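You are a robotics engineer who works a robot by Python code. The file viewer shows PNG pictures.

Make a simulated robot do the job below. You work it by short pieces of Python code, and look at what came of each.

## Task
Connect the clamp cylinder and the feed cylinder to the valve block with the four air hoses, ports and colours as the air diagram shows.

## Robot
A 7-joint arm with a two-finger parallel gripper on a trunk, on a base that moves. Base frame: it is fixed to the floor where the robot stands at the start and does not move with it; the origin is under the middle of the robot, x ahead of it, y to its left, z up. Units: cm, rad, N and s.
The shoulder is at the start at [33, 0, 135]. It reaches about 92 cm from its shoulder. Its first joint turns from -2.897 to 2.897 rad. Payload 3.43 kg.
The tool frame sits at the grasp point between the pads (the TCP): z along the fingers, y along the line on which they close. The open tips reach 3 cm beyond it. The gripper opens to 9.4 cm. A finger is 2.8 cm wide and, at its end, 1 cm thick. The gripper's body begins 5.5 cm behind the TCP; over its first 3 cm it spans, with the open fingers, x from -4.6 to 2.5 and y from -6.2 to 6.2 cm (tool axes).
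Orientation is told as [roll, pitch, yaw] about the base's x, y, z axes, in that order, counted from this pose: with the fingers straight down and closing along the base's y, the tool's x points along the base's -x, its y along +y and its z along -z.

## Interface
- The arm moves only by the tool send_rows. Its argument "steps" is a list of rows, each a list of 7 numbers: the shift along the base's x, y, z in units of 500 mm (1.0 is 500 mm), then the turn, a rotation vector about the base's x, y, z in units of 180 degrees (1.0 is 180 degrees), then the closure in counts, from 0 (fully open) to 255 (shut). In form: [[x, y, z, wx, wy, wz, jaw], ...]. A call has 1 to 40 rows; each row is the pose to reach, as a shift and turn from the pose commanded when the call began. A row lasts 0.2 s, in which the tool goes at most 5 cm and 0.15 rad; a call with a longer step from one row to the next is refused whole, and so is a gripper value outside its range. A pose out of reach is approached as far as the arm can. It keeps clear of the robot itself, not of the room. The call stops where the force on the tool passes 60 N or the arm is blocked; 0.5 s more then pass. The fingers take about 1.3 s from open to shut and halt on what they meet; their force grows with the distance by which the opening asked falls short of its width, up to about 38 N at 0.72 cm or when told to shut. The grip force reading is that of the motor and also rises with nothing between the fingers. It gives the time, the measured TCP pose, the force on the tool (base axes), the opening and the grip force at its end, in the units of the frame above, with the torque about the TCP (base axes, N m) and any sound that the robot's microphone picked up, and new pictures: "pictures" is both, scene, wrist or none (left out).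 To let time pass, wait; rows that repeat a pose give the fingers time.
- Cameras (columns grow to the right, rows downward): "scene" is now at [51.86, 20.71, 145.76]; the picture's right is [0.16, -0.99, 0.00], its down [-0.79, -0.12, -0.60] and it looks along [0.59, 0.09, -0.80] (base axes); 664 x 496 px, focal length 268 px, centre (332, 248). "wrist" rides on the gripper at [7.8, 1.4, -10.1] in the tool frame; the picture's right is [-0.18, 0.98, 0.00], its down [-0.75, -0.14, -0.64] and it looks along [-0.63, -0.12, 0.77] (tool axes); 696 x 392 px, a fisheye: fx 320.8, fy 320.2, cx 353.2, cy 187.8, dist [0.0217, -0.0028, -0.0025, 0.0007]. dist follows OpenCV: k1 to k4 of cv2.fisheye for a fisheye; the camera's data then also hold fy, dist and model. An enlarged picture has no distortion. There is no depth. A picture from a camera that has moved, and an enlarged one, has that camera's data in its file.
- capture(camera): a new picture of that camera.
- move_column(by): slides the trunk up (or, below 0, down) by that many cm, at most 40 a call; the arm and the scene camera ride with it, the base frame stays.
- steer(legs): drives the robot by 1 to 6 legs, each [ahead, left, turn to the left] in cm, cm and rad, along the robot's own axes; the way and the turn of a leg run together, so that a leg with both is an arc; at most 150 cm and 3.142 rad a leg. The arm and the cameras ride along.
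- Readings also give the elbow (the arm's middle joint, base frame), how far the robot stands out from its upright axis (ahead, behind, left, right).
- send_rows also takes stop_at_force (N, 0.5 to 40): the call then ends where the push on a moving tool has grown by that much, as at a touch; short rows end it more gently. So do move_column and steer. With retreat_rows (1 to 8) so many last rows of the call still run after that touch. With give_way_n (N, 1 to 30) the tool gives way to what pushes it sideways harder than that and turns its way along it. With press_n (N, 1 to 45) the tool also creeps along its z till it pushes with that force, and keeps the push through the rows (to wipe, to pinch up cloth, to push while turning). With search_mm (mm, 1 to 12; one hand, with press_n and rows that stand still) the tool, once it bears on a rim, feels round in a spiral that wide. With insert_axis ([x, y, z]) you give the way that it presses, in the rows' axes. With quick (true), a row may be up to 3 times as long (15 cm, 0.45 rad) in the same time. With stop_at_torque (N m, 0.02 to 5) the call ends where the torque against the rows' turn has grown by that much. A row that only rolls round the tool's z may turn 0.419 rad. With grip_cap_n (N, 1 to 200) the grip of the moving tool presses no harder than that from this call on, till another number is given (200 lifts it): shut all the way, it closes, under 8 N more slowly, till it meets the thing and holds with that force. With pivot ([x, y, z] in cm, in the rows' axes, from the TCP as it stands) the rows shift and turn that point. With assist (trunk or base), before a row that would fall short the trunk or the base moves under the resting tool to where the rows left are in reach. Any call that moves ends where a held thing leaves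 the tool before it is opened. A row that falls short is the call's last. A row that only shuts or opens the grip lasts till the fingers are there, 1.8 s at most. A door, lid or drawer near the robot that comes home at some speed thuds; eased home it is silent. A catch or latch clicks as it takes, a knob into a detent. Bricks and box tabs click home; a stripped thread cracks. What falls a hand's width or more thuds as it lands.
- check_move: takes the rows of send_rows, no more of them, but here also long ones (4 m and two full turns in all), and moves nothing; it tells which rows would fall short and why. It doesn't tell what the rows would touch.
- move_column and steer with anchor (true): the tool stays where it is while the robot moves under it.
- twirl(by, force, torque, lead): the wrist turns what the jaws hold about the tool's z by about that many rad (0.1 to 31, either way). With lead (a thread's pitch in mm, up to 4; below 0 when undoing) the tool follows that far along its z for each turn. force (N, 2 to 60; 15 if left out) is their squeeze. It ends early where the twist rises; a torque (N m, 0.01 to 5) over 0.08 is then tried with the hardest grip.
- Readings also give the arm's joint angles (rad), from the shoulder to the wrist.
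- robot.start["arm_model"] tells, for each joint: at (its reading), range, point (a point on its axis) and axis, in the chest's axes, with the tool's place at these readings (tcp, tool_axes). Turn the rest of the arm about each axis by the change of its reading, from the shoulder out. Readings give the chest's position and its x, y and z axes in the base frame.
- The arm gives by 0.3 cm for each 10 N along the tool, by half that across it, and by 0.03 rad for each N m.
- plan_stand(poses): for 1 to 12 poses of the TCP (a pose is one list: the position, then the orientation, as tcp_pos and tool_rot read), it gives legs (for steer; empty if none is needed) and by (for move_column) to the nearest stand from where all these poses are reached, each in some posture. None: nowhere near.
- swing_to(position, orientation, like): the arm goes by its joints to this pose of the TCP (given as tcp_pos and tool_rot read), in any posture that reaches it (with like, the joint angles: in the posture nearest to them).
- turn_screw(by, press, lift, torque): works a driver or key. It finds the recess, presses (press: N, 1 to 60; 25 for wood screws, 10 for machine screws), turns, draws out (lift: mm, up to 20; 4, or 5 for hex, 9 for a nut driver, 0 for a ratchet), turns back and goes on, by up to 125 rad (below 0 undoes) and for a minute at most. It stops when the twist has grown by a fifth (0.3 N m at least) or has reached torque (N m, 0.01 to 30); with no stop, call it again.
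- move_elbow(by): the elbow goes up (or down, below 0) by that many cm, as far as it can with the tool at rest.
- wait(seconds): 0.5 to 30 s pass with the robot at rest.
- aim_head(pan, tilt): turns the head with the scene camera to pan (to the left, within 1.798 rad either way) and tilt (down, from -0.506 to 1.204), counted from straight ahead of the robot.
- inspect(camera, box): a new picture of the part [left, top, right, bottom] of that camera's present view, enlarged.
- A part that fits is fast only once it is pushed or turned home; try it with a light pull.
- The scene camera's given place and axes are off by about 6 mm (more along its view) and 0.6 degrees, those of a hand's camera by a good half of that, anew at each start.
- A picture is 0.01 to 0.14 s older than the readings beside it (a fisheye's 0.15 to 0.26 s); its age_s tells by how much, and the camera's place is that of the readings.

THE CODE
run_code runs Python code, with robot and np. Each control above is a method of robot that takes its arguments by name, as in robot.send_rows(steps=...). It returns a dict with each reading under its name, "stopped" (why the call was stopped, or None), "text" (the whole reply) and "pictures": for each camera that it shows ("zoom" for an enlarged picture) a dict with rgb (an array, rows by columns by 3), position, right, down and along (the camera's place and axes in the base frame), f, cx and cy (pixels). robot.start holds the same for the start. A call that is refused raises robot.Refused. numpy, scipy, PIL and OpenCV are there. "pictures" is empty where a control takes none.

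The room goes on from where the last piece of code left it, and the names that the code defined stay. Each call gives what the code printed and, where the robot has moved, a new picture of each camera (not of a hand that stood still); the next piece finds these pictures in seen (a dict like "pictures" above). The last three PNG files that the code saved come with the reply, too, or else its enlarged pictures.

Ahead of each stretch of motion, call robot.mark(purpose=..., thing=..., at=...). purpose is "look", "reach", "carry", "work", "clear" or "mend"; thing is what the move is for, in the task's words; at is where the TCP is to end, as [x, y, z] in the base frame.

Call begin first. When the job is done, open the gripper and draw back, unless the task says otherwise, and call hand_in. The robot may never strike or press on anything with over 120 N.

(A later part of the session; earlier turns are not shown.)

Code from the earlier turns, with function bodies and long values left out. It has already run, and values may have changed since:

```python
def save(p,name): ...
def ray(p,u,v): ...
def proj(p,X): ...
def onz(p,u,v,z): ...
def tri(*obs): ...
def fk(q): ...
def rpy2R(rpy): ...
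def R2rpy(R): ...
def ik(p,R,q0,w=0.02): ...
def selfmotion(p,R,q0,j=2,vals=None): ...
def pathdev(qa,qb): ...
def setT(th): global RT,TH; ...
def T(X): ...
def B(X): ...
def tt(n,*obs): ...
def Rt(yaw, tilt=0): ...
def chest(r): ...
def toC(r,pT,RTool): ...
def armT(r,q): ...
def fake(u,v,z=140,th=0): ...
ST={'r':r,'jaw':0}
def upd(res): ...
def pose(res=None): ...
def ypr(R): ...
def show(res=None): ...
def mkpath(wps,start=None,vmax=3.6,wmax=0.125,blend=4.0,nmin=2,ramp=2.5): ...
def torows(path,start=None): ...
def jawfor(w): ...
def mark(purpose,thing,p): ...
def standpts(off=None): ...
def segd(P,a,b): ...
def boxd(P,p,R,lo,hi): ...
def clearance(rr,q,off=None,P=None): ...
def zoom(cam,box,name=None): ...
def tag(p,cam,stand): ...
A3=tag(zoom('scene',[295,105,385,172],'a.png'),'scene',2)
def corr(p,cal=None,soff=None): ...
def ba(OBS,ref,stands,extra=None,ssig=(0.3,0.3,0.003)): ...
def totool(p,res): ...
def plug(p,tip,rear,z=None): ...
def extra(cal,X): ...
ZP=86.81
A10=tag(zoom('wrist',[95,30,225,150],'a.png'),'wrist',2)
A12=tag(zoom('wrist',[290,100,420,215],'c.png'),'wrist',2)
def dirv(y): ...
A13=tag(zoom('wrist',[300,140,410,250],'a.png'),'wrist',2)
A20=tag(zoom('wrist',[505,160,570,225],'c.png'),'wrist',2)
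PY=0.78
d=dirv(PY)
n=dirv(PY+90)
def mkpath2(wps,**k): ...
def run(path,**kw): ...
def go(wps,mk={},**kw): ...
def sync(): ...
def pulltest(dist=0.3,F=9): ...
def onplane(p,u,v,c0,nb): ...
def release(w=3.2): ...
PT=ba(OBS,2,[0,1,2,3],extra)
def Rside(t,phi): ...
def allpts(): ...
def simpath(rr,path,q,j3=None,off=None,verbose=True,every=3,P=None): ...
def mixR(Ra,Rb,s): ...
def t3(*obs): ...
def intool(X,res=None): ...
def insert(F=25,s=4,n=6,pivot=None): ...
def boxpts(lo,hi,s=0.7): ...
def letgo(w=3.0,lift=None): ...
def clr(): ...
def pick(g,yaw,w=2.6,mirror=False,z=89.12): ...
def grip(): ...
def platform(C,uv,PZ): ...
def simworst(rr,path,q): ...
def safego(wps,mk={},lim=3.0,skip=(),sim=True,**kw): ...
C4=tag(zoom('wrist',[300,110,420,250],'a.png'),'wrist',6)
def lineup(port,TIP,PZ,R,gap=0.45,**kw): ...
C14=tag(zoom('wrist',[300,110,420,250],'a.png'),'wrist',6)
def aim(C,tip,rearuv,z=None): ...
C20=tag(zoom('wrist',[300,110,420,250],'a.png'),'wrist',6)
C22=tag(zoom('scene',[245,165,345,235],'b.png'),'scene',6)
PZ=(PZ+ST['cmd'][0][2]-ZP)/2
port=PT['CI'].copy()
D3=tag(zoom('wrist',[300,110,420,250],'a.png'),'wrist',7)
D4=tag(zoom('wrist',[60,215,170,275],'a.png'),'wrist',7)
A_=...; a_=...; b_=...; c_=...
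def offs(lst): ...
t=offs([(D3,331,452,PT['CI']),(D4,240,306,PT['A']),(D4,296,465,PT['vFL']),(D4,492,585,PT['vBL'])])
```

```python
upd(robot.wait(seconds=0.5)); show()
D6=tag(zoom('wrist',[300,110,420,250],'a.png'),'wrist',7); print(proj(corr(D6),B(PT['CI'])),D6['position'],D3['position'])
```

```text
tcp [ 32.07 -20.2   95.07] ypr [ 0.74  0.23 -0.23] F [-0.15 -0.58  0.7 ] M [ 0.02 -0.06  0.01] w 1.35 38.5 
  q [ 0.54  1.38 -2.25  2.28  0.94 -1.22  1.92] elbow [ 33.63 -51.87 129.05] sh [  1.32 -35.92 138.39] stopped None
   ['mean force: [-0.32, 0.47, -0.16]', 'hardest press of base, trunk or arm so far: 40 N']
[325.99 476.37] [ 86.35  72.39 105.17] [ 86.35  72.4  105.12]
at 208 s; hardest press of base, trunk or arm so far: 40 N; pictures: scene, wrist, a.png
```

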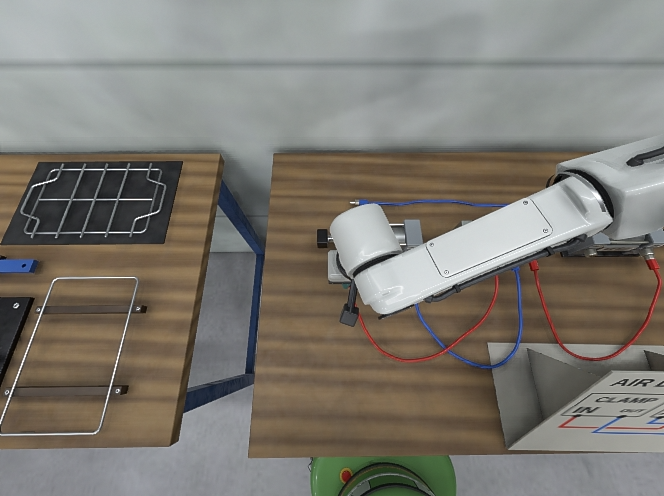

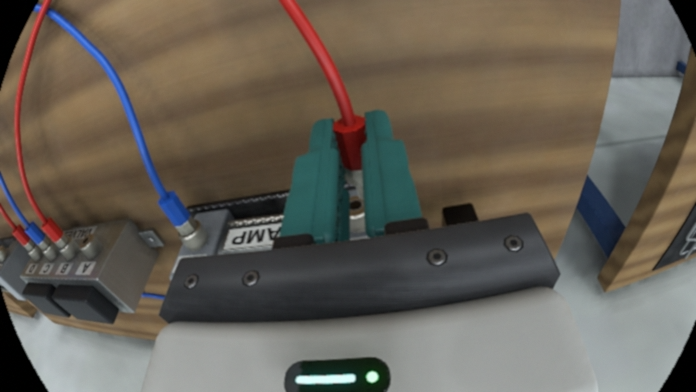

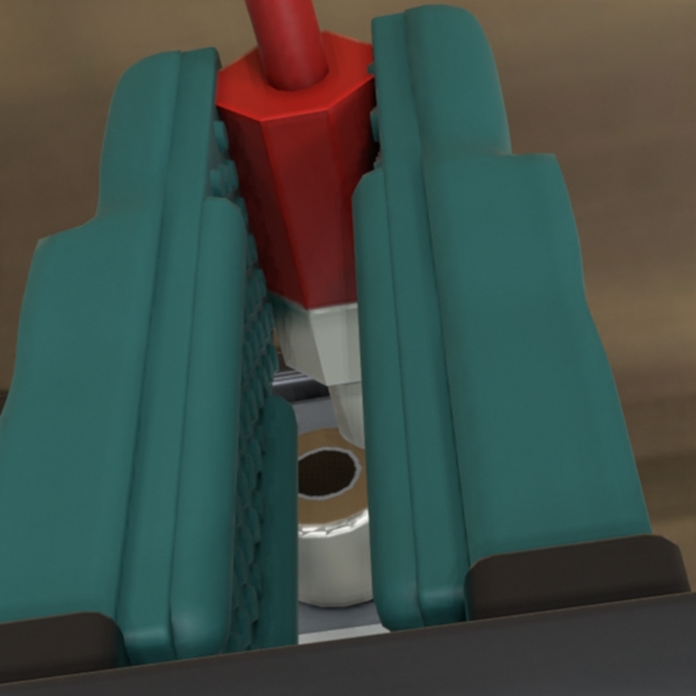

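```python
port=np.array([38.19,-21.42,90.55]); TIP=3.14
goal=lineup(port,TIP,PZ,Rt(PY),lim=3.5); print(goal)
mark('work','red hose plug into the clamp IN port',goal+d*1.4)
insert(pivot=d*TIP+np.array([0,0,-PZ]))
D7=tag(zoom('wrist',[310,110,420,220],'a.png'),'wrist',7)
```

```text
clear {'upper': 14.8, 'elbow': 15.3, 'fore': 15.5, 'wrist': 23.2, 'hand': 19.7}
tcp [ 34.51 -21.48  92.9 ] ypr [ 0.74  0.23 -0.23] F [0.   0.41 0.8 ] M [0.03 0.04 0.02] w 1.35 38.2 
  q [ 0.55  1.37 -2.28  2.19  0.94 -1.16  1.84] elbow [ 33.37 -52.06 128.44] sh [  1.22 -35.87 138.46] stopped None
   ["joints allow a turn about the tool's z of: [2.094, -5.061]", 'hardest press of base, trunk or arm so far: 40 N']
[ 35.05 -21.46  92.81]
tcp [ 36.48 -21.28  92.87] ypr [ 0.92 -1.15  0.06] F [-3.69 -0.3   1.2 ] M [-0.03 -0.08  0.  ] w 1.34 38.0 
  q [ 0.54  1.37 -2.24  2.13  1.03 -1.14  1.76] elbow [ 33.25 -51.75 128.71] sh [  1.24 -35.86 138.47] stopped stopped in row 6: it sank and bears again, or is held from two sides; the commanded pose is now the measured one
   ['mean force: [-7.54, -1.84, 0.36]', "joints allow a turn about the tool's z of: [2.094, -5.061]", 'the tool went since the first touch: [1.3, 0.59, 0.14]', 'heard: snap', 'hardest press of base, trunk or arm so far: 40 N', 'stopped in row 6: it sank and bears again, or is held from two sides; the commanded pose is now the measured one']
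at 214 s; hardest press of base, trunk or arm so far: 40 N; pictures: scene, wrist, a.png
```

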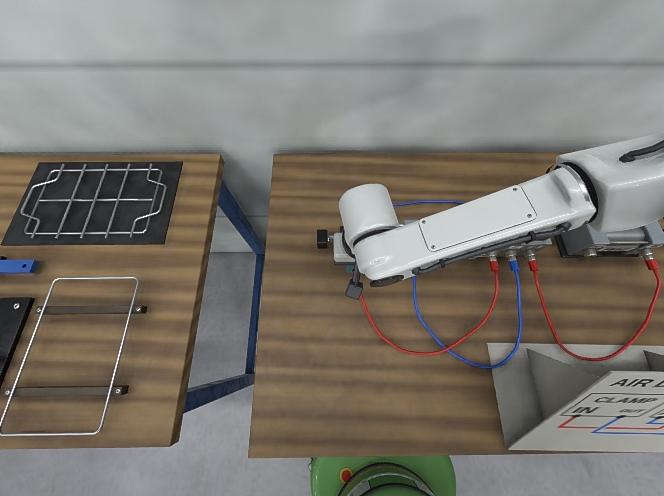

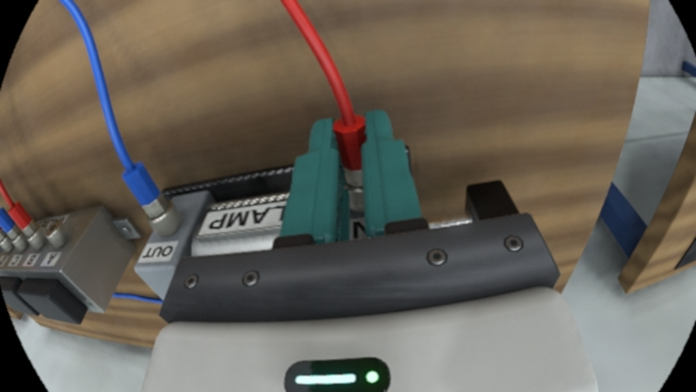

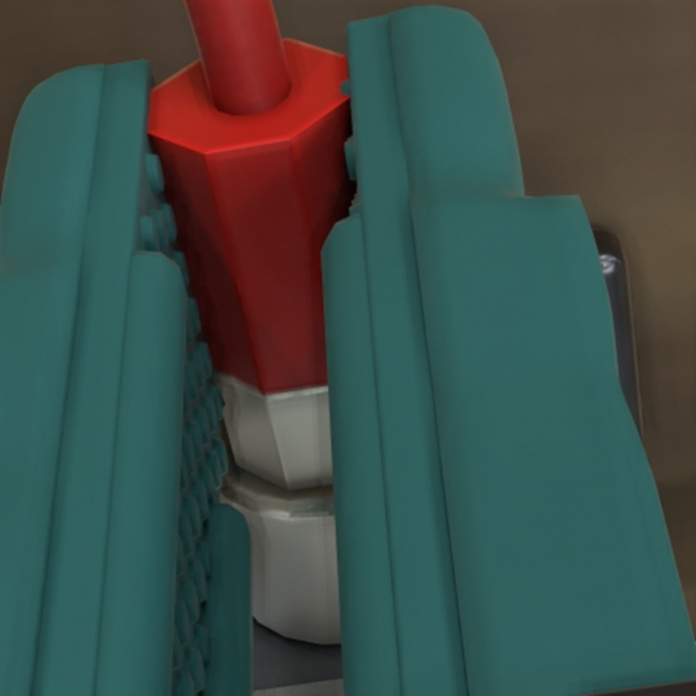

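```python
mark('work','light pull on the red plug in the clamp IN port',pose()[0])
pulltest(0.33,10)
assert (RT.T@np.array(ST['r']['ft_force']))[0]>3
g,yaw=aim(C22,(194,231),(311,234)); g[2]=89.1
mark('clear','red hose plug in the clamp IN port',[40,-22,103])
p,R,j=letgo(3.0)
mark('reach','back blue hose, left plug',g)
safego([(p+[-0.2,0,4.5],R,j),([42,-22,104],Rt(30),j),([53.5,-24,101],Rt(yaw-8),j),(g+[0,0,7.5],Rt(yaw),j)],pictures='both'); clr()
D8=tag(zoom('wrist',[280,40,430,190],'a.png'),'wrist',7)
```

```text
tcp [ 36.45 -21.26  92.85] ypr [ 0.8  -0.8  -0.11] F [ 5.36 -0.85  0.1 ] M [-0.04 -0.16 -0.04] w 1.34 38.0 
  q [ 0.54  1.37 -2.24  2.13  1.01 -1.15  1.77] elbow [ 33.54 -51.9  128.67] sh [  1.25 -35.86 138.46] stopped None
   ["joints allow a turn about the tool's z of: [2.094, -5.061]", 'hardest press of base, trunk or arm so far: 40 N']
moved [-0.03  0.02 -0.02]
tip [ 54.8  -20.98  86.81] rear [ 54.68 -25.62  86.81] len 4.64 yaw 88.5
[ 54.72 -24.22  86.81] 88.536335315701
clear {'upper': 15.5, 'elbow': 16.2, 'fore': 17.4, 'wrist': 25.4, 'hand': 22.3}
tcp [ 54.34 -24.25  96.56] ypr [88.58 -0.57  0.  ] F [-0.78 -0.63 -0.3 ] M [ 0.04  0.02 -0.01] w 2.96 0.1 
  q [ 0.4   1.5  -2.14  1.62  1.45 -1.02 -0.27] elbow [ 36.26 -47.38 134.76] sh [  1.18 -35.8  139.6 ] stopped None
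   ["joints allow a turn about the tool's z of: [3.316, -2.618]", 'hardest press of base, trunk or arm so far: 40 N']
{'upper': 20.4, 'elbow': 22.3, 'fore': 25.3, 'wrist': 37.0, 'hand': 36.8}
at 221 s; hardest press of base, trunk or arm so far: 40 N; pictures: scene, wrist, a.png
```

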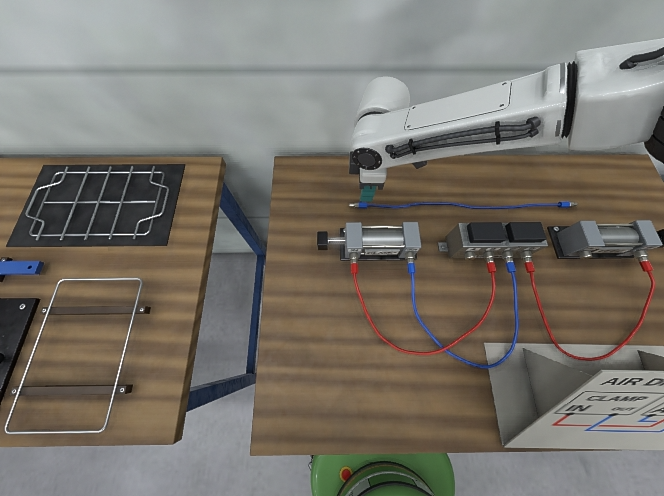

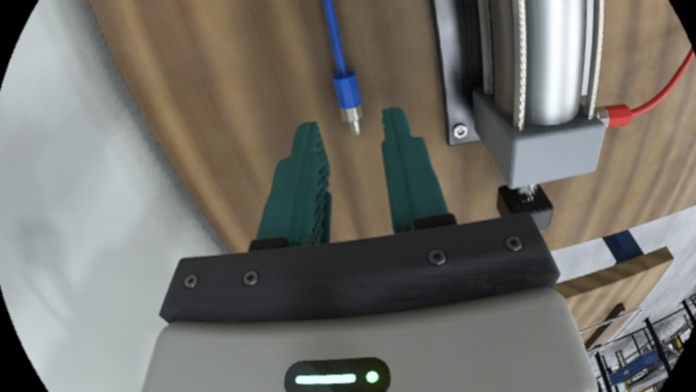

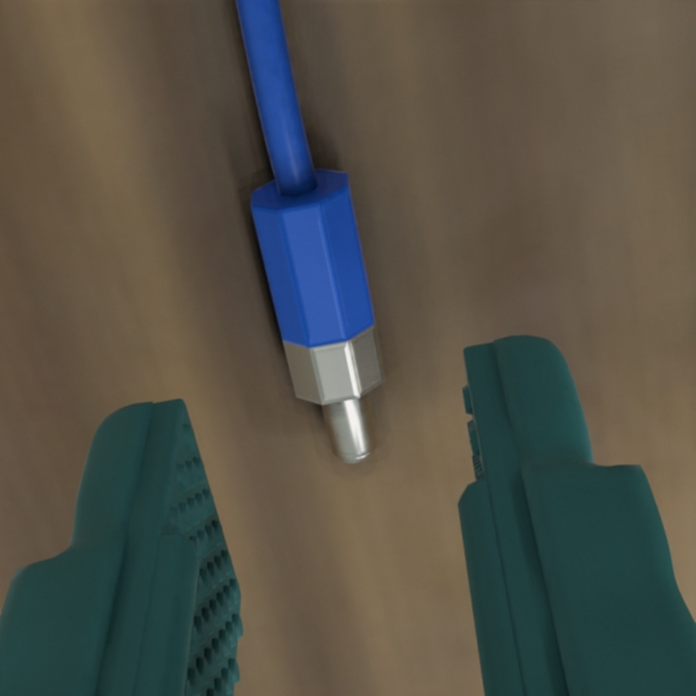

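```python
g,yaw=aim(D8,(354,450),(299,189))
pick(g,yaw,w=2.9); clr()
PZ=grip(); PZ=(PZ+ST['cmd'][0][2]-ZP)/2; print('PZ',PZ)
D9=tag(zoom('wrist',[290,100,420,215],'b.png'),'wrist',7)
assert 1.25<ST['r']['gripper_width']<1.55
port=PT['A'].copy(); port[2]=90.58; goal=port-d*3.2+[0,0,PZ]
mark('carry','blue hose to valve port A',goal)
p,R=ST['cmd']
safego([(p+[0,-1.5,8],R,255),([47,-38,106],Rt(55),255),([34.5,-47,104],Rt(5),255)],lim=4,pictures='both'); clr()
```

```text
tip [ 54.92 -21.11  86.81] rear [ 54.81 -25.55  86.81] len 4.44 yaw 88.6
[ 54.84 -24.26  86.81] 88.58826060661005
clear {'upper': 18.0, 'elbow': 19.0, 'fore': 22.0, 'wrist': 37.2, 'hand': 37.1}
tcp [ 54.82 -24.37  89.99] ypr [88.52 -0.17  0.17] F [-0.1   0.02  0.  ] M [ 0.02 -0.01  0.01] w 2.96 0.2 
  q [ 0.36  1.36 -2.18  1.45  1.41 -0.95 -0.34] elbow [ 35.95 -45.57 130.12] sh [  1.3  -35.85 139.85] stopped None
   ["joints allow a turn about the tool's z of: [3.84, -2.618]", 'hardest press of base, trunk or arm so far: 40 N']
tcp [ 54.74 -24.42  89.16] ypr [88.52 -0.17  0.17] F [0.03 0.51 0.2 ] M [-0.01  0.02  0.01] w 2.96 0.1 
  q [ 0.35  1.35 -2.18  1.42  1.4  -0.95 -0.34] elbow [ 35.83 -45.23 129.59] sh [  1.31 -35.85 139.85] stopped None
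   ["joints allow a turn about the tool's z of: [3.84, -2.618]", 'hardest press of base, trunk or arm so far: 40 N']
{'upper': 17.7, 'elbow': 18.5, 'fore': 21.5, 'wrist': 37.4, 'hand': 38.1}
tcp [ 54.76 -24.41  89.21] ypr [88.52 -0.17  0.17] F [ 0.68  0.24 -0.2 ] M [-0.   -0.01  0.  ] w 1.36 37.9 
  q [ 0.35  1.35 -2.18  1.42  1.4  -0.95 -0.34] elbow [ 35.82 -45.04 129.52] sh [  1.31 -35.85 139.85] stopped None
   ['mean force: [0.11, 0.24, -0.33]', "joints allow a turn about the tool's z of: [3.84, -2.618]", 'hardest press of base, trunk or arm so far: 40 N']
PZ 2.3801999999999808
clear {'upper': 18.0, 'elbow': 18.8, 'fore': 12.9, 'wrist': 13.0, 'hand': 7.8}
tcp [ 34.44 -46.66 103.83] ypr [5.1  0.17 0.06] F [ 0.77 -0.61 -0.4 ] M [-0.04 -0.04  0.01] w 1.36 38.0 
  q [ 1.25  1.7  -2.21  2.42  1.15 -1.06  1.15] elbow [ 16.14 -70.03 141.64] sh [  1.24 -35.82 139.23] stopped None
   ["joints allow a turn about the tool's z of: [2.269, -4.363]", 'hardest press of base, trunk or arm so far: 40 N']
{'upper': 23.4, 'elbow': 21.7, 'fore': 12.8, 'wrist': 12.8, 'hand': 7.7}
at 228 s; hardest press of base, trunk or arm so far: 40 N; pictures: scene, wrist, b.png
```

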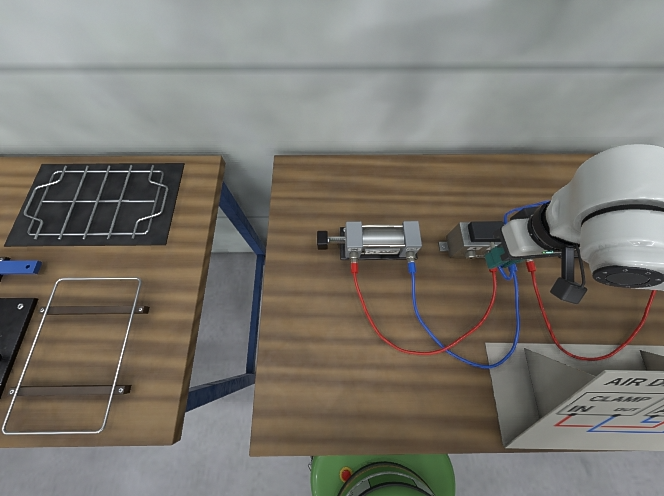

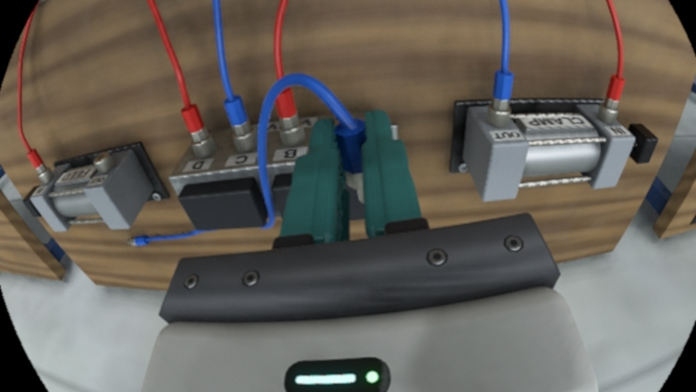

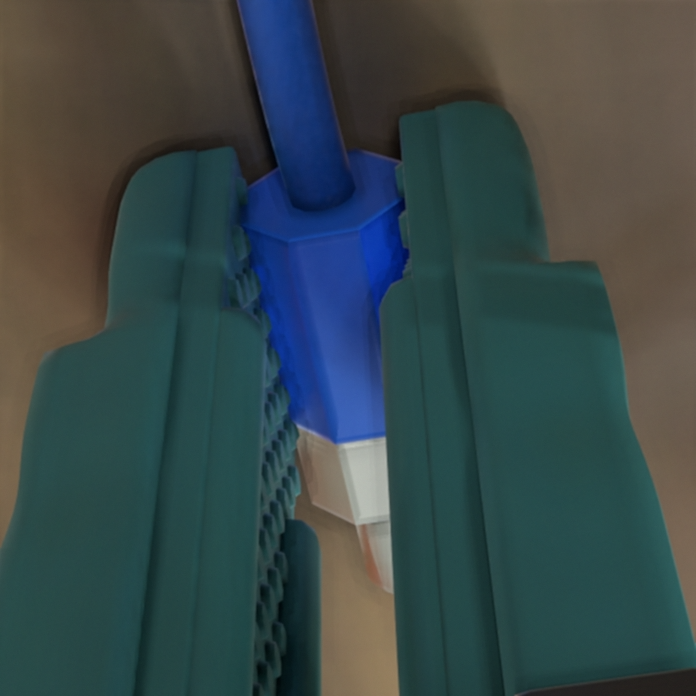

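```python
TIP=3.27; PZ=2.33
wps=[(port-d*6.0+n*1.3+[0,0,4.6],Rt(PY),255)]
safego(wps,mk=dict(vmax=2.5,ramp=3),lim=4.0,pictures='both'); clr()
D10=tag(zoom('wrist',[300,110,420,250],'a.png'),'wrist',7); print(proj(corr(D10),B(PT['A'])))
```

```text
clear {'upper': 15.9, 'elbow': 13.9, 'fore': 5.4, 'wrist': 6.5, 'hand': 6.2}
tcp [ 32.61 -47.13  95.16] ypr [ 0.97 -0.06 -0.11] F [ 0.68 -0.17  0.  ] M [-0.   -0.02  0.02] w 1.36 37.9 
  q [ 1.28  1.49 -2.37  2.3   0.91 -1.08  1.21] elbow [ 14.45 -70.16 133.13] sh [  1.17 -35.82 139.07] stopped None
   ["joints allow a turn about the tool's z of: [2.618, -4.363]", 'hardest press of base, trunk or arm so far: 40 N']
{'upper': 15.3, 'elbow': 13.3, 'fore': 5.2, 'wrist': 6.4, 'hand': 6.2}
[322.27 485.33]
at 230 s; hardest press of base, trunk or arm so far: 40 N; pictures: scene, wrist, a.png
```

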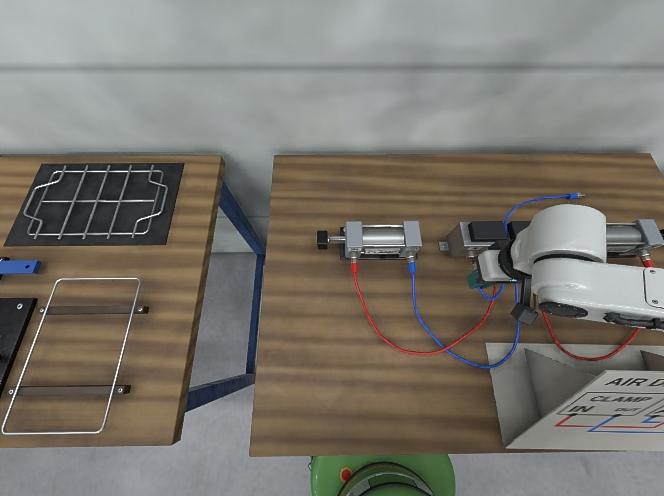

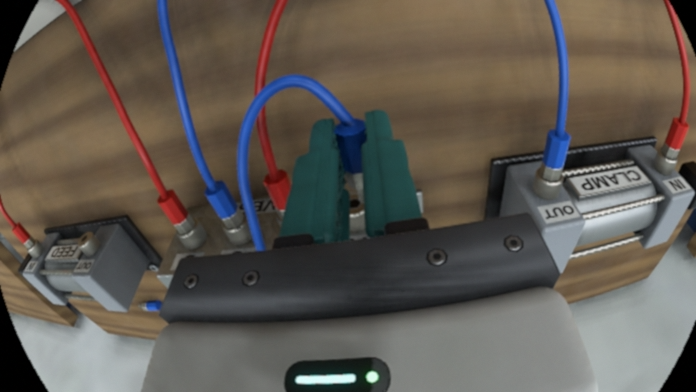

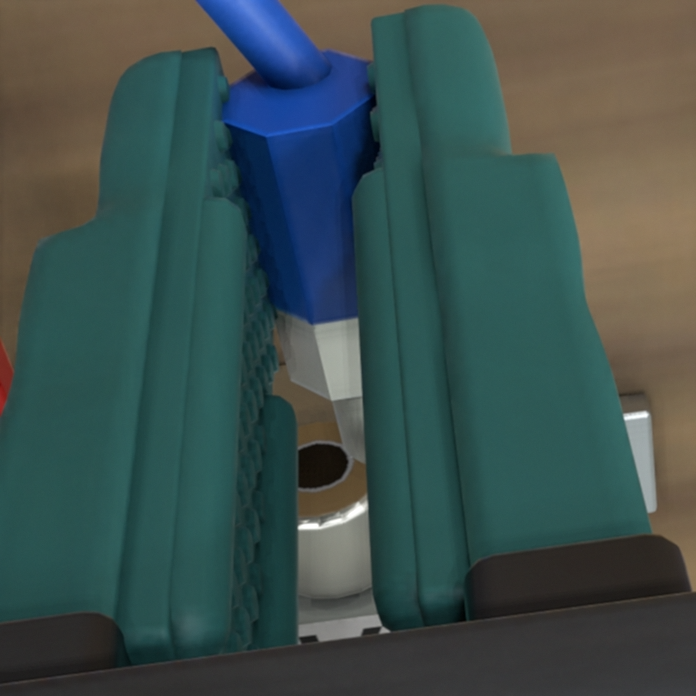

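```python
port=np.array([38.55,-48.28,90.56])
goal=lineup(port,TIP,PZ,Rt(PY),lim=3.5); clr(); print(goal)
mark('work','blue hose plug into valve port A',goal+d*1.4)
insert(pivot=d*TIP+np.array([0,0,-PZ])); clr()
D11=tag(zoom('wrist',[310,110,420,220],'a.png'),'wrist',7)
D12=tag(zoom('scene',[490,170,610,240],'b.png'),'scene',7)
```

```text
clear {'upper': 14.2, 'elbow': 12.2, 'fore': 4.9, 'wrist': 6.2, 'hand': 6.4}
tcp [ 34.73 -48.34  93.01] ypr [ 0.97 -0.06  0.  ] F [ 1.05  0.46 -0.1 ] M [-0.01  0.01  0.02] w 1.36 37.9 
  q [ 1.28  1.41 -2.33  2.18  0.94 -1.09  1.11] elbow [ 14.29 -69.64 130.74] sh [  1.11 -35.78 139.1 ] stopped None
   ["joints allow a turn about the tool's z of: [2.967, -4.363]", 'hardest press of base, trunk or arm so far: 40 N']
{'upper': 12.7, 'elbow': 10.7, 'fore': 5.3, 'wrist': 7.8, 'hand': 9.1}
[ 35.28 -48.32  92.89]
tcp [ 36.58 -48.09  92.94] ypr [ 0.97 -1.09 -0.11] F [-3.85  0.67  1.5 ] M [-0.01 -0.05 -0.03] w 1.35 38.3 
  q [ 1.24  1.4  -2.29  2.13  1.   -1.1   1.08] elbow [ 15.83 -69.18 130.56] sh [  1.12 -35.77 139.11] stopped stopped in row 6: it sank and bears again, or is held from two sides; the commanded pose is now the measured one
   ['mean force: [-7.38, -1.72, 0.31]', "joints allow a turn about the tool's z of: [2.793, -4.189]", 'the tool went since the first touch: [1.3, 0.59, -0.01]', 'heard: snap', 'hardest press of base, trunk or arm so far: 40 N', 'stopped in row 6: it sank and bears again, or is held from two sides; the commanded pose is now the measured one']
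{'upper': 12.5, 'elbow': 10.5, 'fore': 6.8, 'wrist': 10.0, 'hand': 10.7}
at 237 s; hardest press of base, trunk or arm so far: 40 N; pictures: scene, wrist, a.png, b.png
```

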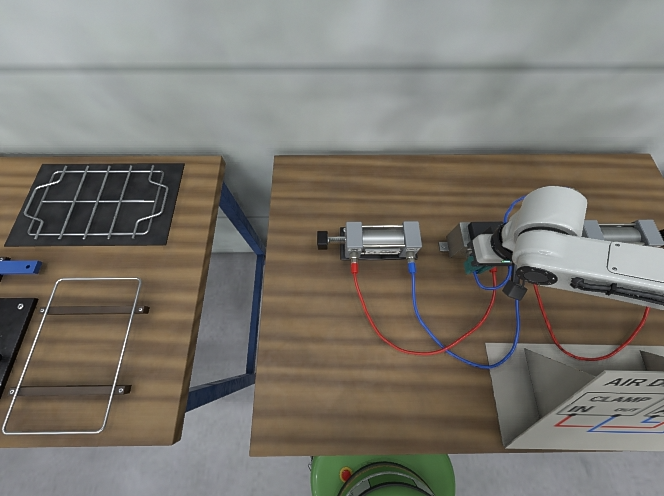

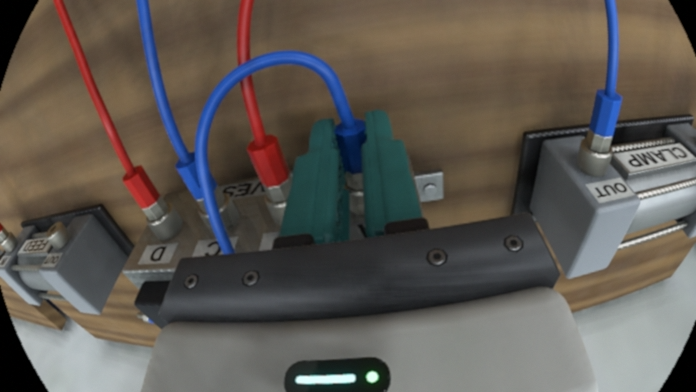

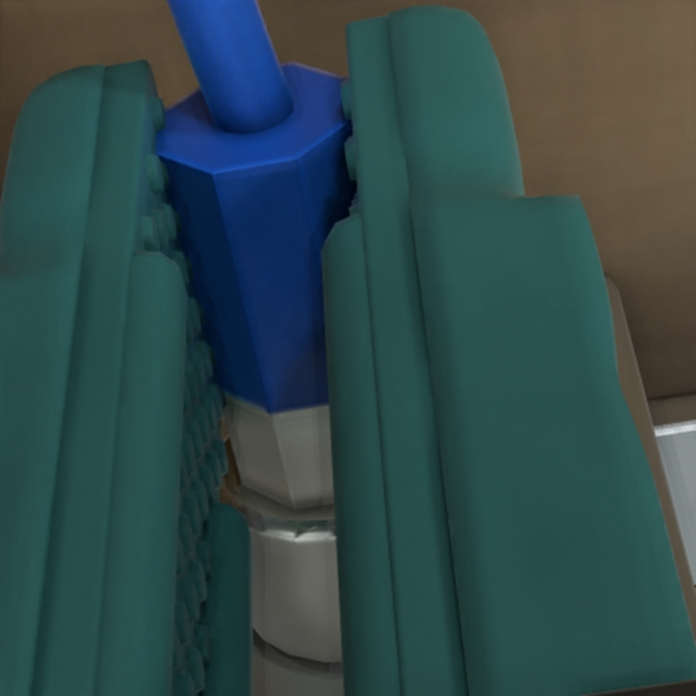

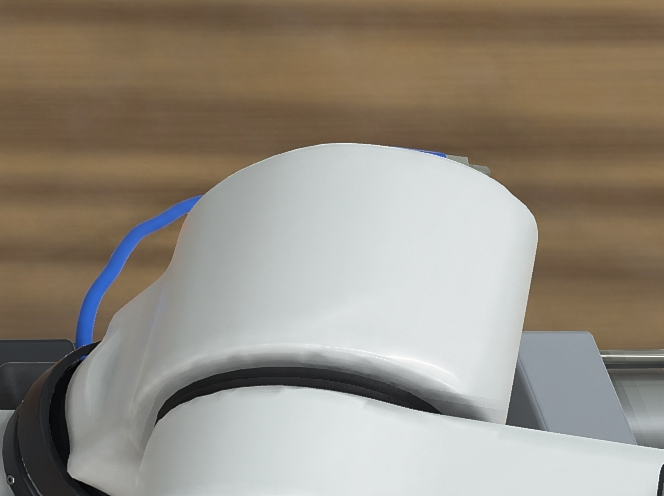

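```python
mark('work','light pull on the blue plug in port A',pose()[0])
pulltest(0.33,10)
assert (RT.T@np.array(ST['r']['ft_force']))[0]>3
print(T(onz(corr(D12),490,173,ZP)),T(onz(corr(D12),410,153,ZP)))
mark('clear','blue hose plug in port A',[45,-52,106])
p,R,j=letgo(2.8)
safego([(p+[-0.2,0,5],R,j),([45,-52,107],Rt(-40),j)]); clr()
mark('reach','back blue hose, right plug',[58,-77,89.1])
upd(robot.steer(legs=[[0,-22,0]])); sync(); show(); clr()
D13=tag(zoom('scene',[400,155,520,245],'a.png'),'scene',8)
```

```text
tcp [ 36.57 -48.08  92.92] ypr [ 0.97 -0.74 -0.11] F [ 5.14  0.34 -0.4 ] M [-0.01 -0.08 -0.02] w 1.35 37.7 
  q [ 1.24  1.4  -2.29  2.14  0.99 -1.1   1.09] elbow [ 15.58 -69.36 130.38] sh [  1.13 -35.77 139.1 ] stopped None
   ["joints allow a turn about the tool's z of: [2.793, -4.363]", 'hardest press of base, trunk or arm so far: 40 N']
moved [-0.01  0.   -0.02]
[ 59.12 -82.68  86.81] [ 60.24 -79.13  86.81]
clear {'upper': 12.9, 'elbow': 10.9, 'fore': 7.2, 'wrist': 10.1, 'hand': 9.7}
tcp [ 44.83 -52.18 107.15] ypr [-39.99  -0.63   0.11] F [0.85 0.09 0.3 ] M [ 0.    0.02 -0.05] w 2.86 0.0 
  q [ 1.23  1.6  -1.9   2.08  1.44 -1.27  1.56] elbow [ 16.96 -69.49 137.8 ] sh [  1.25 -35.85 138.  ] stopped None
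   ["joints allow a turn about the tool's z of: [1.396, -4.538]", 'hardest press of base, trunk or arm so far: 40 N']
{'upper': 19.9, 'elbow': 17.9, 'fore': 19.3, 'wrist': 23.2, 'hand': 20.0}
tcp [ 44.85 -74.95 107.  ] ypr [-40.11  -0.63   0.11] F [0.15 0.17 0.2 ] M [-0.01  0.    0.02] w 2.86 0.0 
  q [ 1.23  1.6  -1.9   2.08  1.44 -1.27  1.56] elbow [ 16.81 -92.35 138.08] sh [  1.28 -58.63 138.05] stopped None
   ['hardest press of base, trunk or arm so far: 40 N']
{'upper': 19.9, 'elbow': 17.9, 'fore': 19.3, 'wrist': 23.1, 'hand': 19.8}
at 244 s; hardest press of base, trunk or arm so far: 40 N; pictures: scene, wrist, a.png
```

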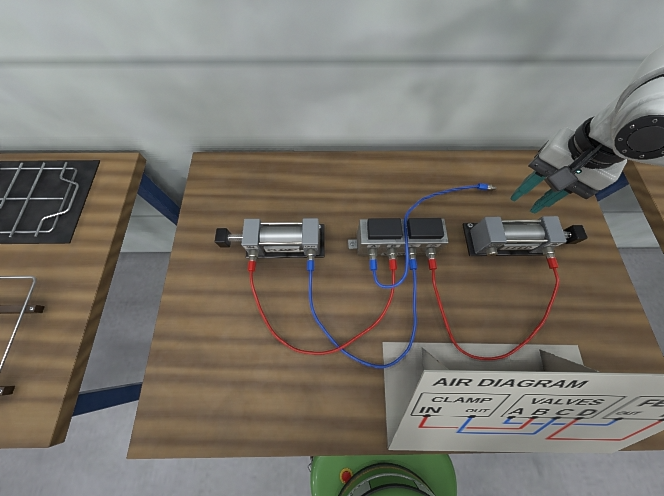

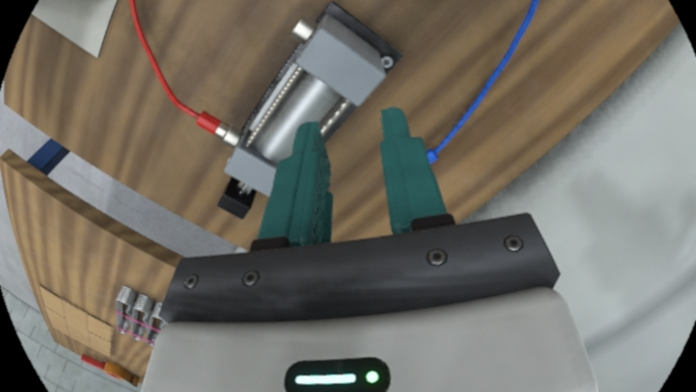

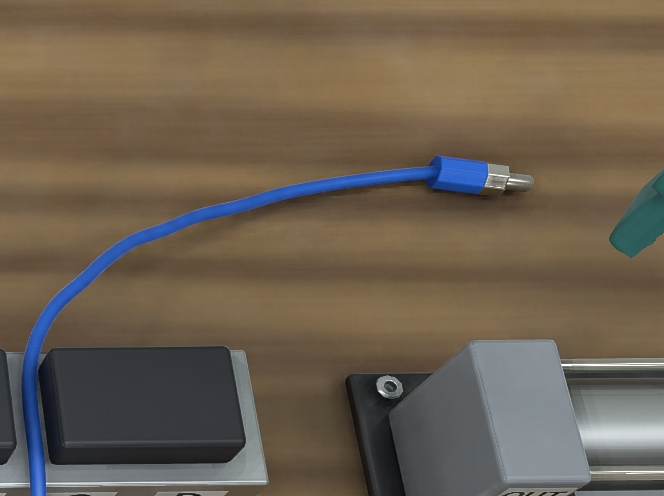

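```python
g,yaw=aim(D13,(532,183),(435,173)); g[2]=89.1
safego([(g+[-1.5,0,11],Rt(yaw+10),jawfor(3.0)),(g+[0,0,7.5],Rt(yaw),jawfor(3.0))],mk=dict(ramp=3),pictures='both'); clr()
D14=tag(zoom('wrist',[280,40,430,190],'a.png'),'wrist',8)
D15=tag(zoom('scene',[465,170,510,204],'b.png'),'scene',8)
```

```text
tip [ 59.11 -82.71  86.81] rear [ 59.65 -78.15  86.81] len 4.59 yaw -96.9
[ 59.49 -79.52  86.81] -96.85329582487236
clear {'upper': 13.8, 'elbow': 12.4, 'fore': 15.4, 'wrist': 23.5, 'hand': 20.4}
tcp [ 59.33 -79.44  96.7 ] ypr [-96.6   -0.17  -0.29] F [-0.65  0.27  0.6 ] M [-0.02  0.03  0.01] w 2.96 0.0 
  q [ 0.86  1.36 -1.89  1.25  1.46 -1.21  2.13] elbow [ 27.42 -83.78 129.02] sh [  1.3  -58.61 138.11] stopped None
   ["joints allow a turn about the tool's z of: [0.873, -5.061]", 'hardest press of base, trunk or arm so far: 40 N']
{'upper': 13.8, 'elbow': 12.4, 'fore': 15.4, 'wrist': 35.2, 'hand': 35.1}
at 247 s; hardest press of base, trunk or arm so far: 40 N; pictures: scene, wrist, a.png, b.png
```

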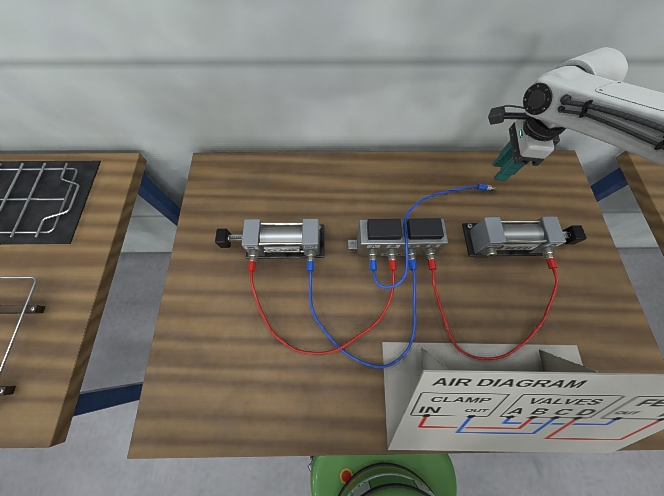

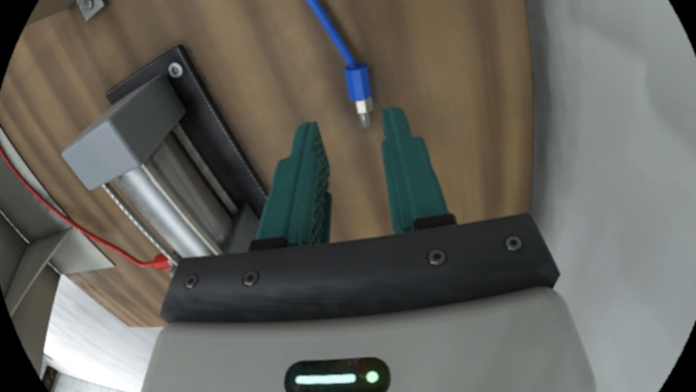

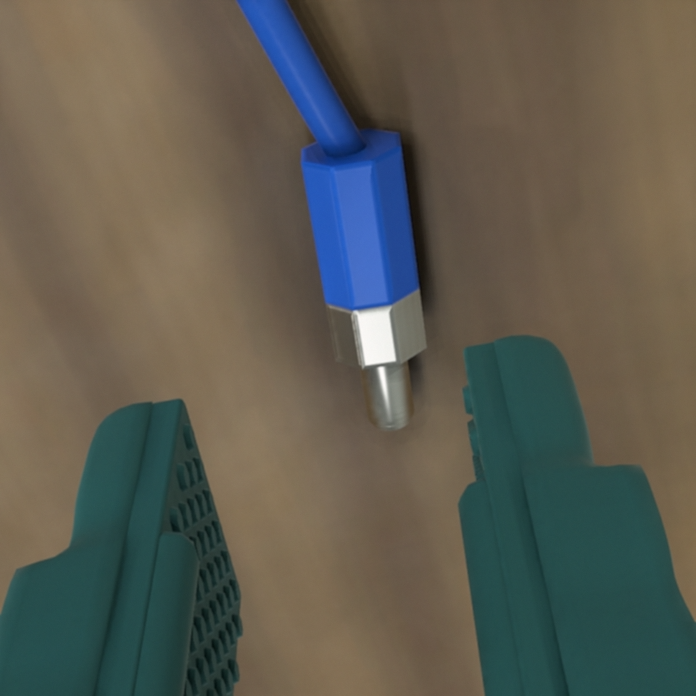

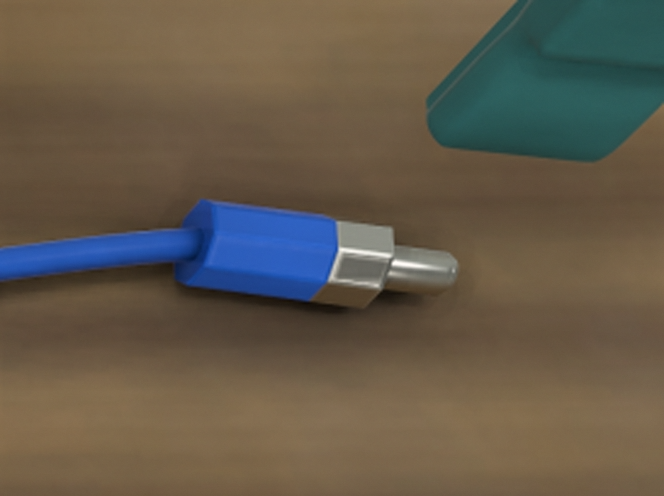

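```python
tp,e1=t3((D14,391,418),(D15,453,273)); rp,e2=t3((D14,351,149),(D15,195,243)); print(tp,e1,rp,e2,np.degrees(np.arcsin((rp[2]-tp[2])/np.linalg.norm(tp-rp))))
g,yaw=aim(D14,(391,418),(351,149))
assert abs(rp[2]-tp[2])<0.3
pick(g,yaw,w=2.9); clr()
PZ=grip(); PZ=(PZ+ST['cmd'][0][2]-ZP)/2; print('PZ',PZ)
D16=tag(zoom('wrist',[290,100,420,215],'b.png'),'wrist',8)
assert 1.25<ST['r']['gripper_width']<1.55
port=np.array([38.95,-75.28,90.6]); goal=port-d*3.2+[0,0,PZ]
mark('carry','blue hose to the feed OUT port',goal)
p,R=ST['cmd']
safego([(p+[-1.5,1.5,8],R,255),([44,-69,120],Rt(-40),255),([34,-74.5,106],Rt(-3),255)],lim=4,pictures='both'); clr()
```

```text
[ 59.12 -82.77  86.78] [0.07, 0.07] [ 59.81 -78.34  86.64] [0.13, 0.13] -1.7736609764348044
tip [ 59.11 -82.83  86.81] rear [ 59.77 -78.41  86.81] len 4.47 yaw -98.6
[ 59.58 -79.71  86.81] -98.58497047106262
clear {'upper': 11.0, 'elbow': 9.7, 'fore': 12.7, 'wrist': 35.1, 'hand': 33.5}
tcp [ 59.52 -79.63  90.09] ypr [-98.49   0.17   0.  ] F [ 1.19  1.04 -0.2 ] M [ 0.01 -0.04 -0.02] w 2.96 0.0 
  q [ 0.79  1.26 -1.92  1.08  1.44 -1.12  2.09] elbow [ 28.14 -81.25 125.31] sh [  1.19 -58.62 137.95] stopped None
   ["joints allow a turn about the tool's z of: [0.873, -5.061]", 'hardest press of base, trunk or arm so far: 40 N']
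tcp [ 59.5  -79.78  89.03] ypr [-98.49   0.17   0.  ] F [ 0.24 -1.09  0.4 ] M [-0.01 -0.05  0.02] w 2.96 0.0 
  q [ 0.77  1.23 -1.91  1.03  1.43 -1.11  2.07] elbow [ 28.59 -80.39 124.61] sh [  1.19 -58.62 137.96] stopped None
   ["joints allow a turn about the tool's z of: [0.873, -5.061]", 'hardest press of base, trunk or arm so far: 40 N']
{'upper': 10.5, 'elbow': 9.2, 'fore': 12.2, 'wrist': 35.4, 'hand': 33.1}
tcp [ 59.5  -79.95  89.15] ypr [-98.49   0.17   0.  ] F [-0.17 -0.68  1.1 ] M [0.   0.01 0.  ] w 1.35 37.8 
  q [ 0.77  1.23 -1.91  1.02  1.44 -1.11  2.06] elbow [ 28.62 -80.02 124.81] sh [  1.18 -58.61 137.96] stopped None
   ['mean force: [0.03, 0.26, 0.05]', "joints allow a turn about the tool's z of: [0.873, -5.061]", 'hardest press of base, trunk or arm so far: 40 N']
PZ 2.3206124999999886
clear {'upper': 10.8, 'elbow': 9.5, 'fore': 12.5, 'wrist': 12.8, 'hand': 7.5}
tcp [ 33.88 -74.59 105.92] ypr [-3.21 -0.4   0.17] F [ 0.48 -0.12 -0.5 ] M [-0.03 -0.03  0.01] w 1.35 38.0 
  q [ 1.47  1.6  -1.96  2.42  1.3  -1.3   1.04] elbow [  8.12 -95.19 136.4 ] sh [  1.21 -58.58 136.37] stopped None
   ["joints allow a turn about the tool's z of: [2.094, -4.189]", 'hardest press of base, trunk or arm so far: 40 N']
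{'upper': 19.6, 'elbow': 17.6, 'fore': 13.2, 'wrist': 12.7, 'hand': 7.4}
at 256 s; hardest press of base, trunk or arm so far: 40 N; pictures: scene, wrist, b.png
```

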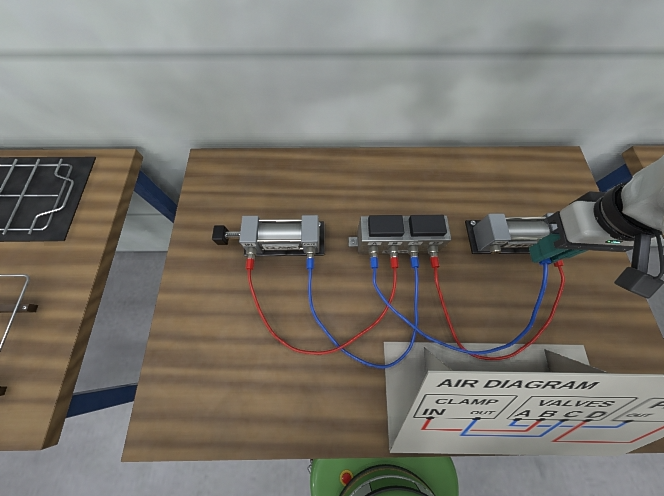

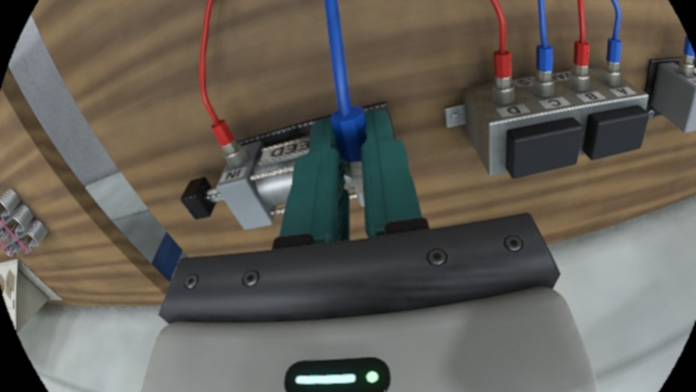

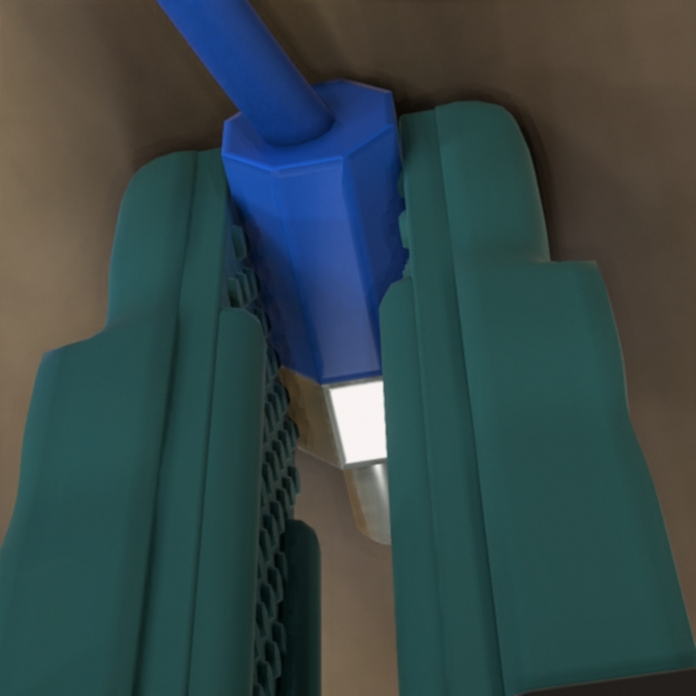

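```python
QT=totool(corr(A12),A12['r'])
D17=tag(zoom('wrist',[290,100,420,215],'a.png'),'wrist',8)
print('rear',onz(QT,310,126,2.3),'ref',onz(QT,323,191,2.25))
print('shoulder top edge',onz(QT,345,467,2.3-0.75),'ref',onz(QT,357,519,2.25-0.75))
D18=tag(zoom('scene',[515,225,575,270],'b.png'),'scene',8)
```

```text
rear [ 2.   -0.04  2.3 ] ref [ 1.41 -0.04  2.25]
shoulder top edge [-1.02 -0.31  1.55] ref [-1.61 -0.3   1.5 ]
at 256 s; hardest press of base, trunk or arm so far: 40 N; pictures: a.png, b.png
```

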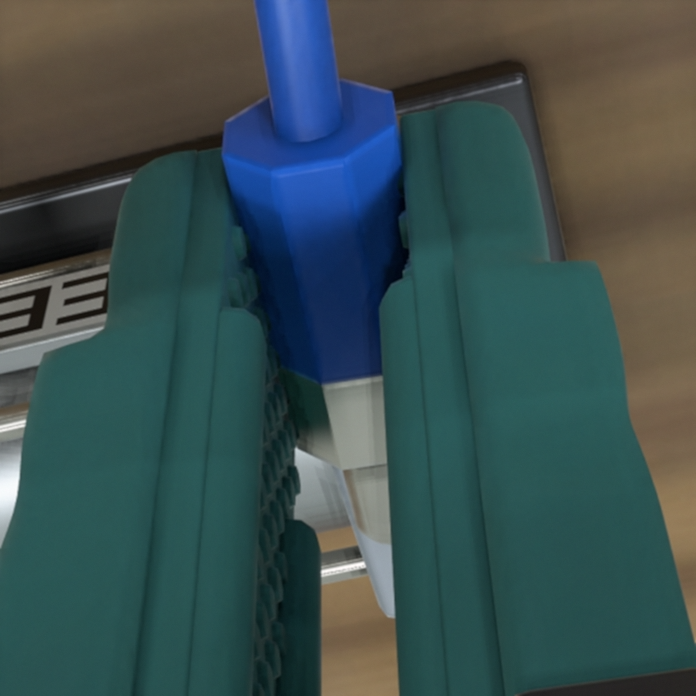

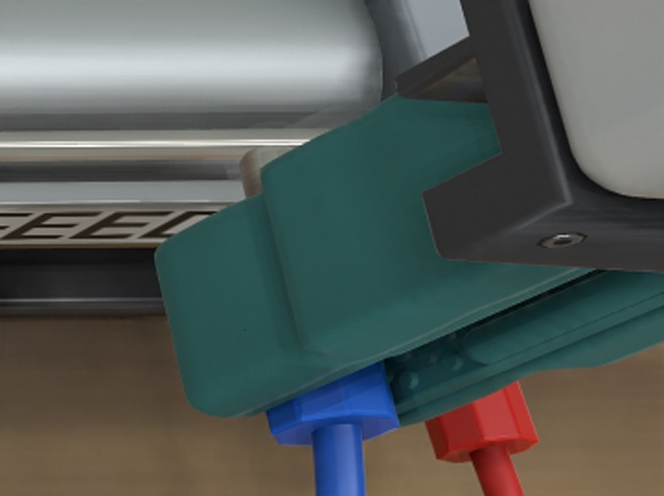

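```python
TIP=2.63; PZ=2.32
wps=[(port-d*5.4+n*1.3+[0,0,4.6],Rt(PY),255)]
w=simworst(ST['r'],mkpath2(wps+[(port-d*4.3+[0,0,PZ],Rt(PY),255)]),ST['r']['joint angles']); print(w)
if min(w.values())<4.5:
    upd(robot.move_elbow(by=5)); show(); clr()
safego(wps,mk=dict(vmax=2.5,ramp=3),lim=4.0,pictures='both'); clr()
D19=tag(zoom('wrist',[300,110,420,250],'a.png'),'wrist',8); print(proj(corr(D19),B(port-[0,0,0.15])))
```

```text
{'upper': 11.2, 'elbow': 9.2, 'fore': 3.6, 'wrist': 6.9, 'hand': 6.7}
tcp [ 33.88 -74.57 105.91] ypr [-3.32 -0.29  0.17] F [-0.27  0.17 -0.4 ] M [-0.01 -0.03  0.  ] w 1.35 37.8 
  q [ 1.41  1.76 -2.05  2.43  1.33 -1.12  1.08] elbow [ 10.33 -94.19 141.58] sh [  1.26 -58.55 136.49] stopped None
   ['hardest press of base, trunk or arm so far: 40 N']
{'upper': 22.7, 'elbow': 22.3, 'fore': 13.8, 'wrist': 12.8, 'hand': 7.5}
clear {'upper': 15.6, 'elbow': 13.6, 'fore': 5.9, 'wrist': 6.7, 'hand': 6.7}
tcp [ 33.44 -73.9   95.18] ypr [ 0.86 -0.   -0.06] F [ 0.27  0.24 -0.3 ] M [ 0.05 -0.02 -0.02] w 1.35 38.2 
  q [ 1.36  1.56 -2.28  2.3   1.03 -1.07  1.07] elbow [ 11.57 -94.27 132.97] sh [  1.2  -58.65 136.05] stopped None
   ["joints allow a turn about the tool's z of: [2.618, -4.189]", 'hardest press of base, trunk or arm so far: 40 N']
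{'upper': 15.7, 'elbow': 13.7, 'fore': 5.8, 'wrist': 6.5, 'hand': 6.8}
[304.79 446.84]
at 259 s; hardest press of base, trunk or arm so far: 40 N; pictures: scene, wrist, a.png
```

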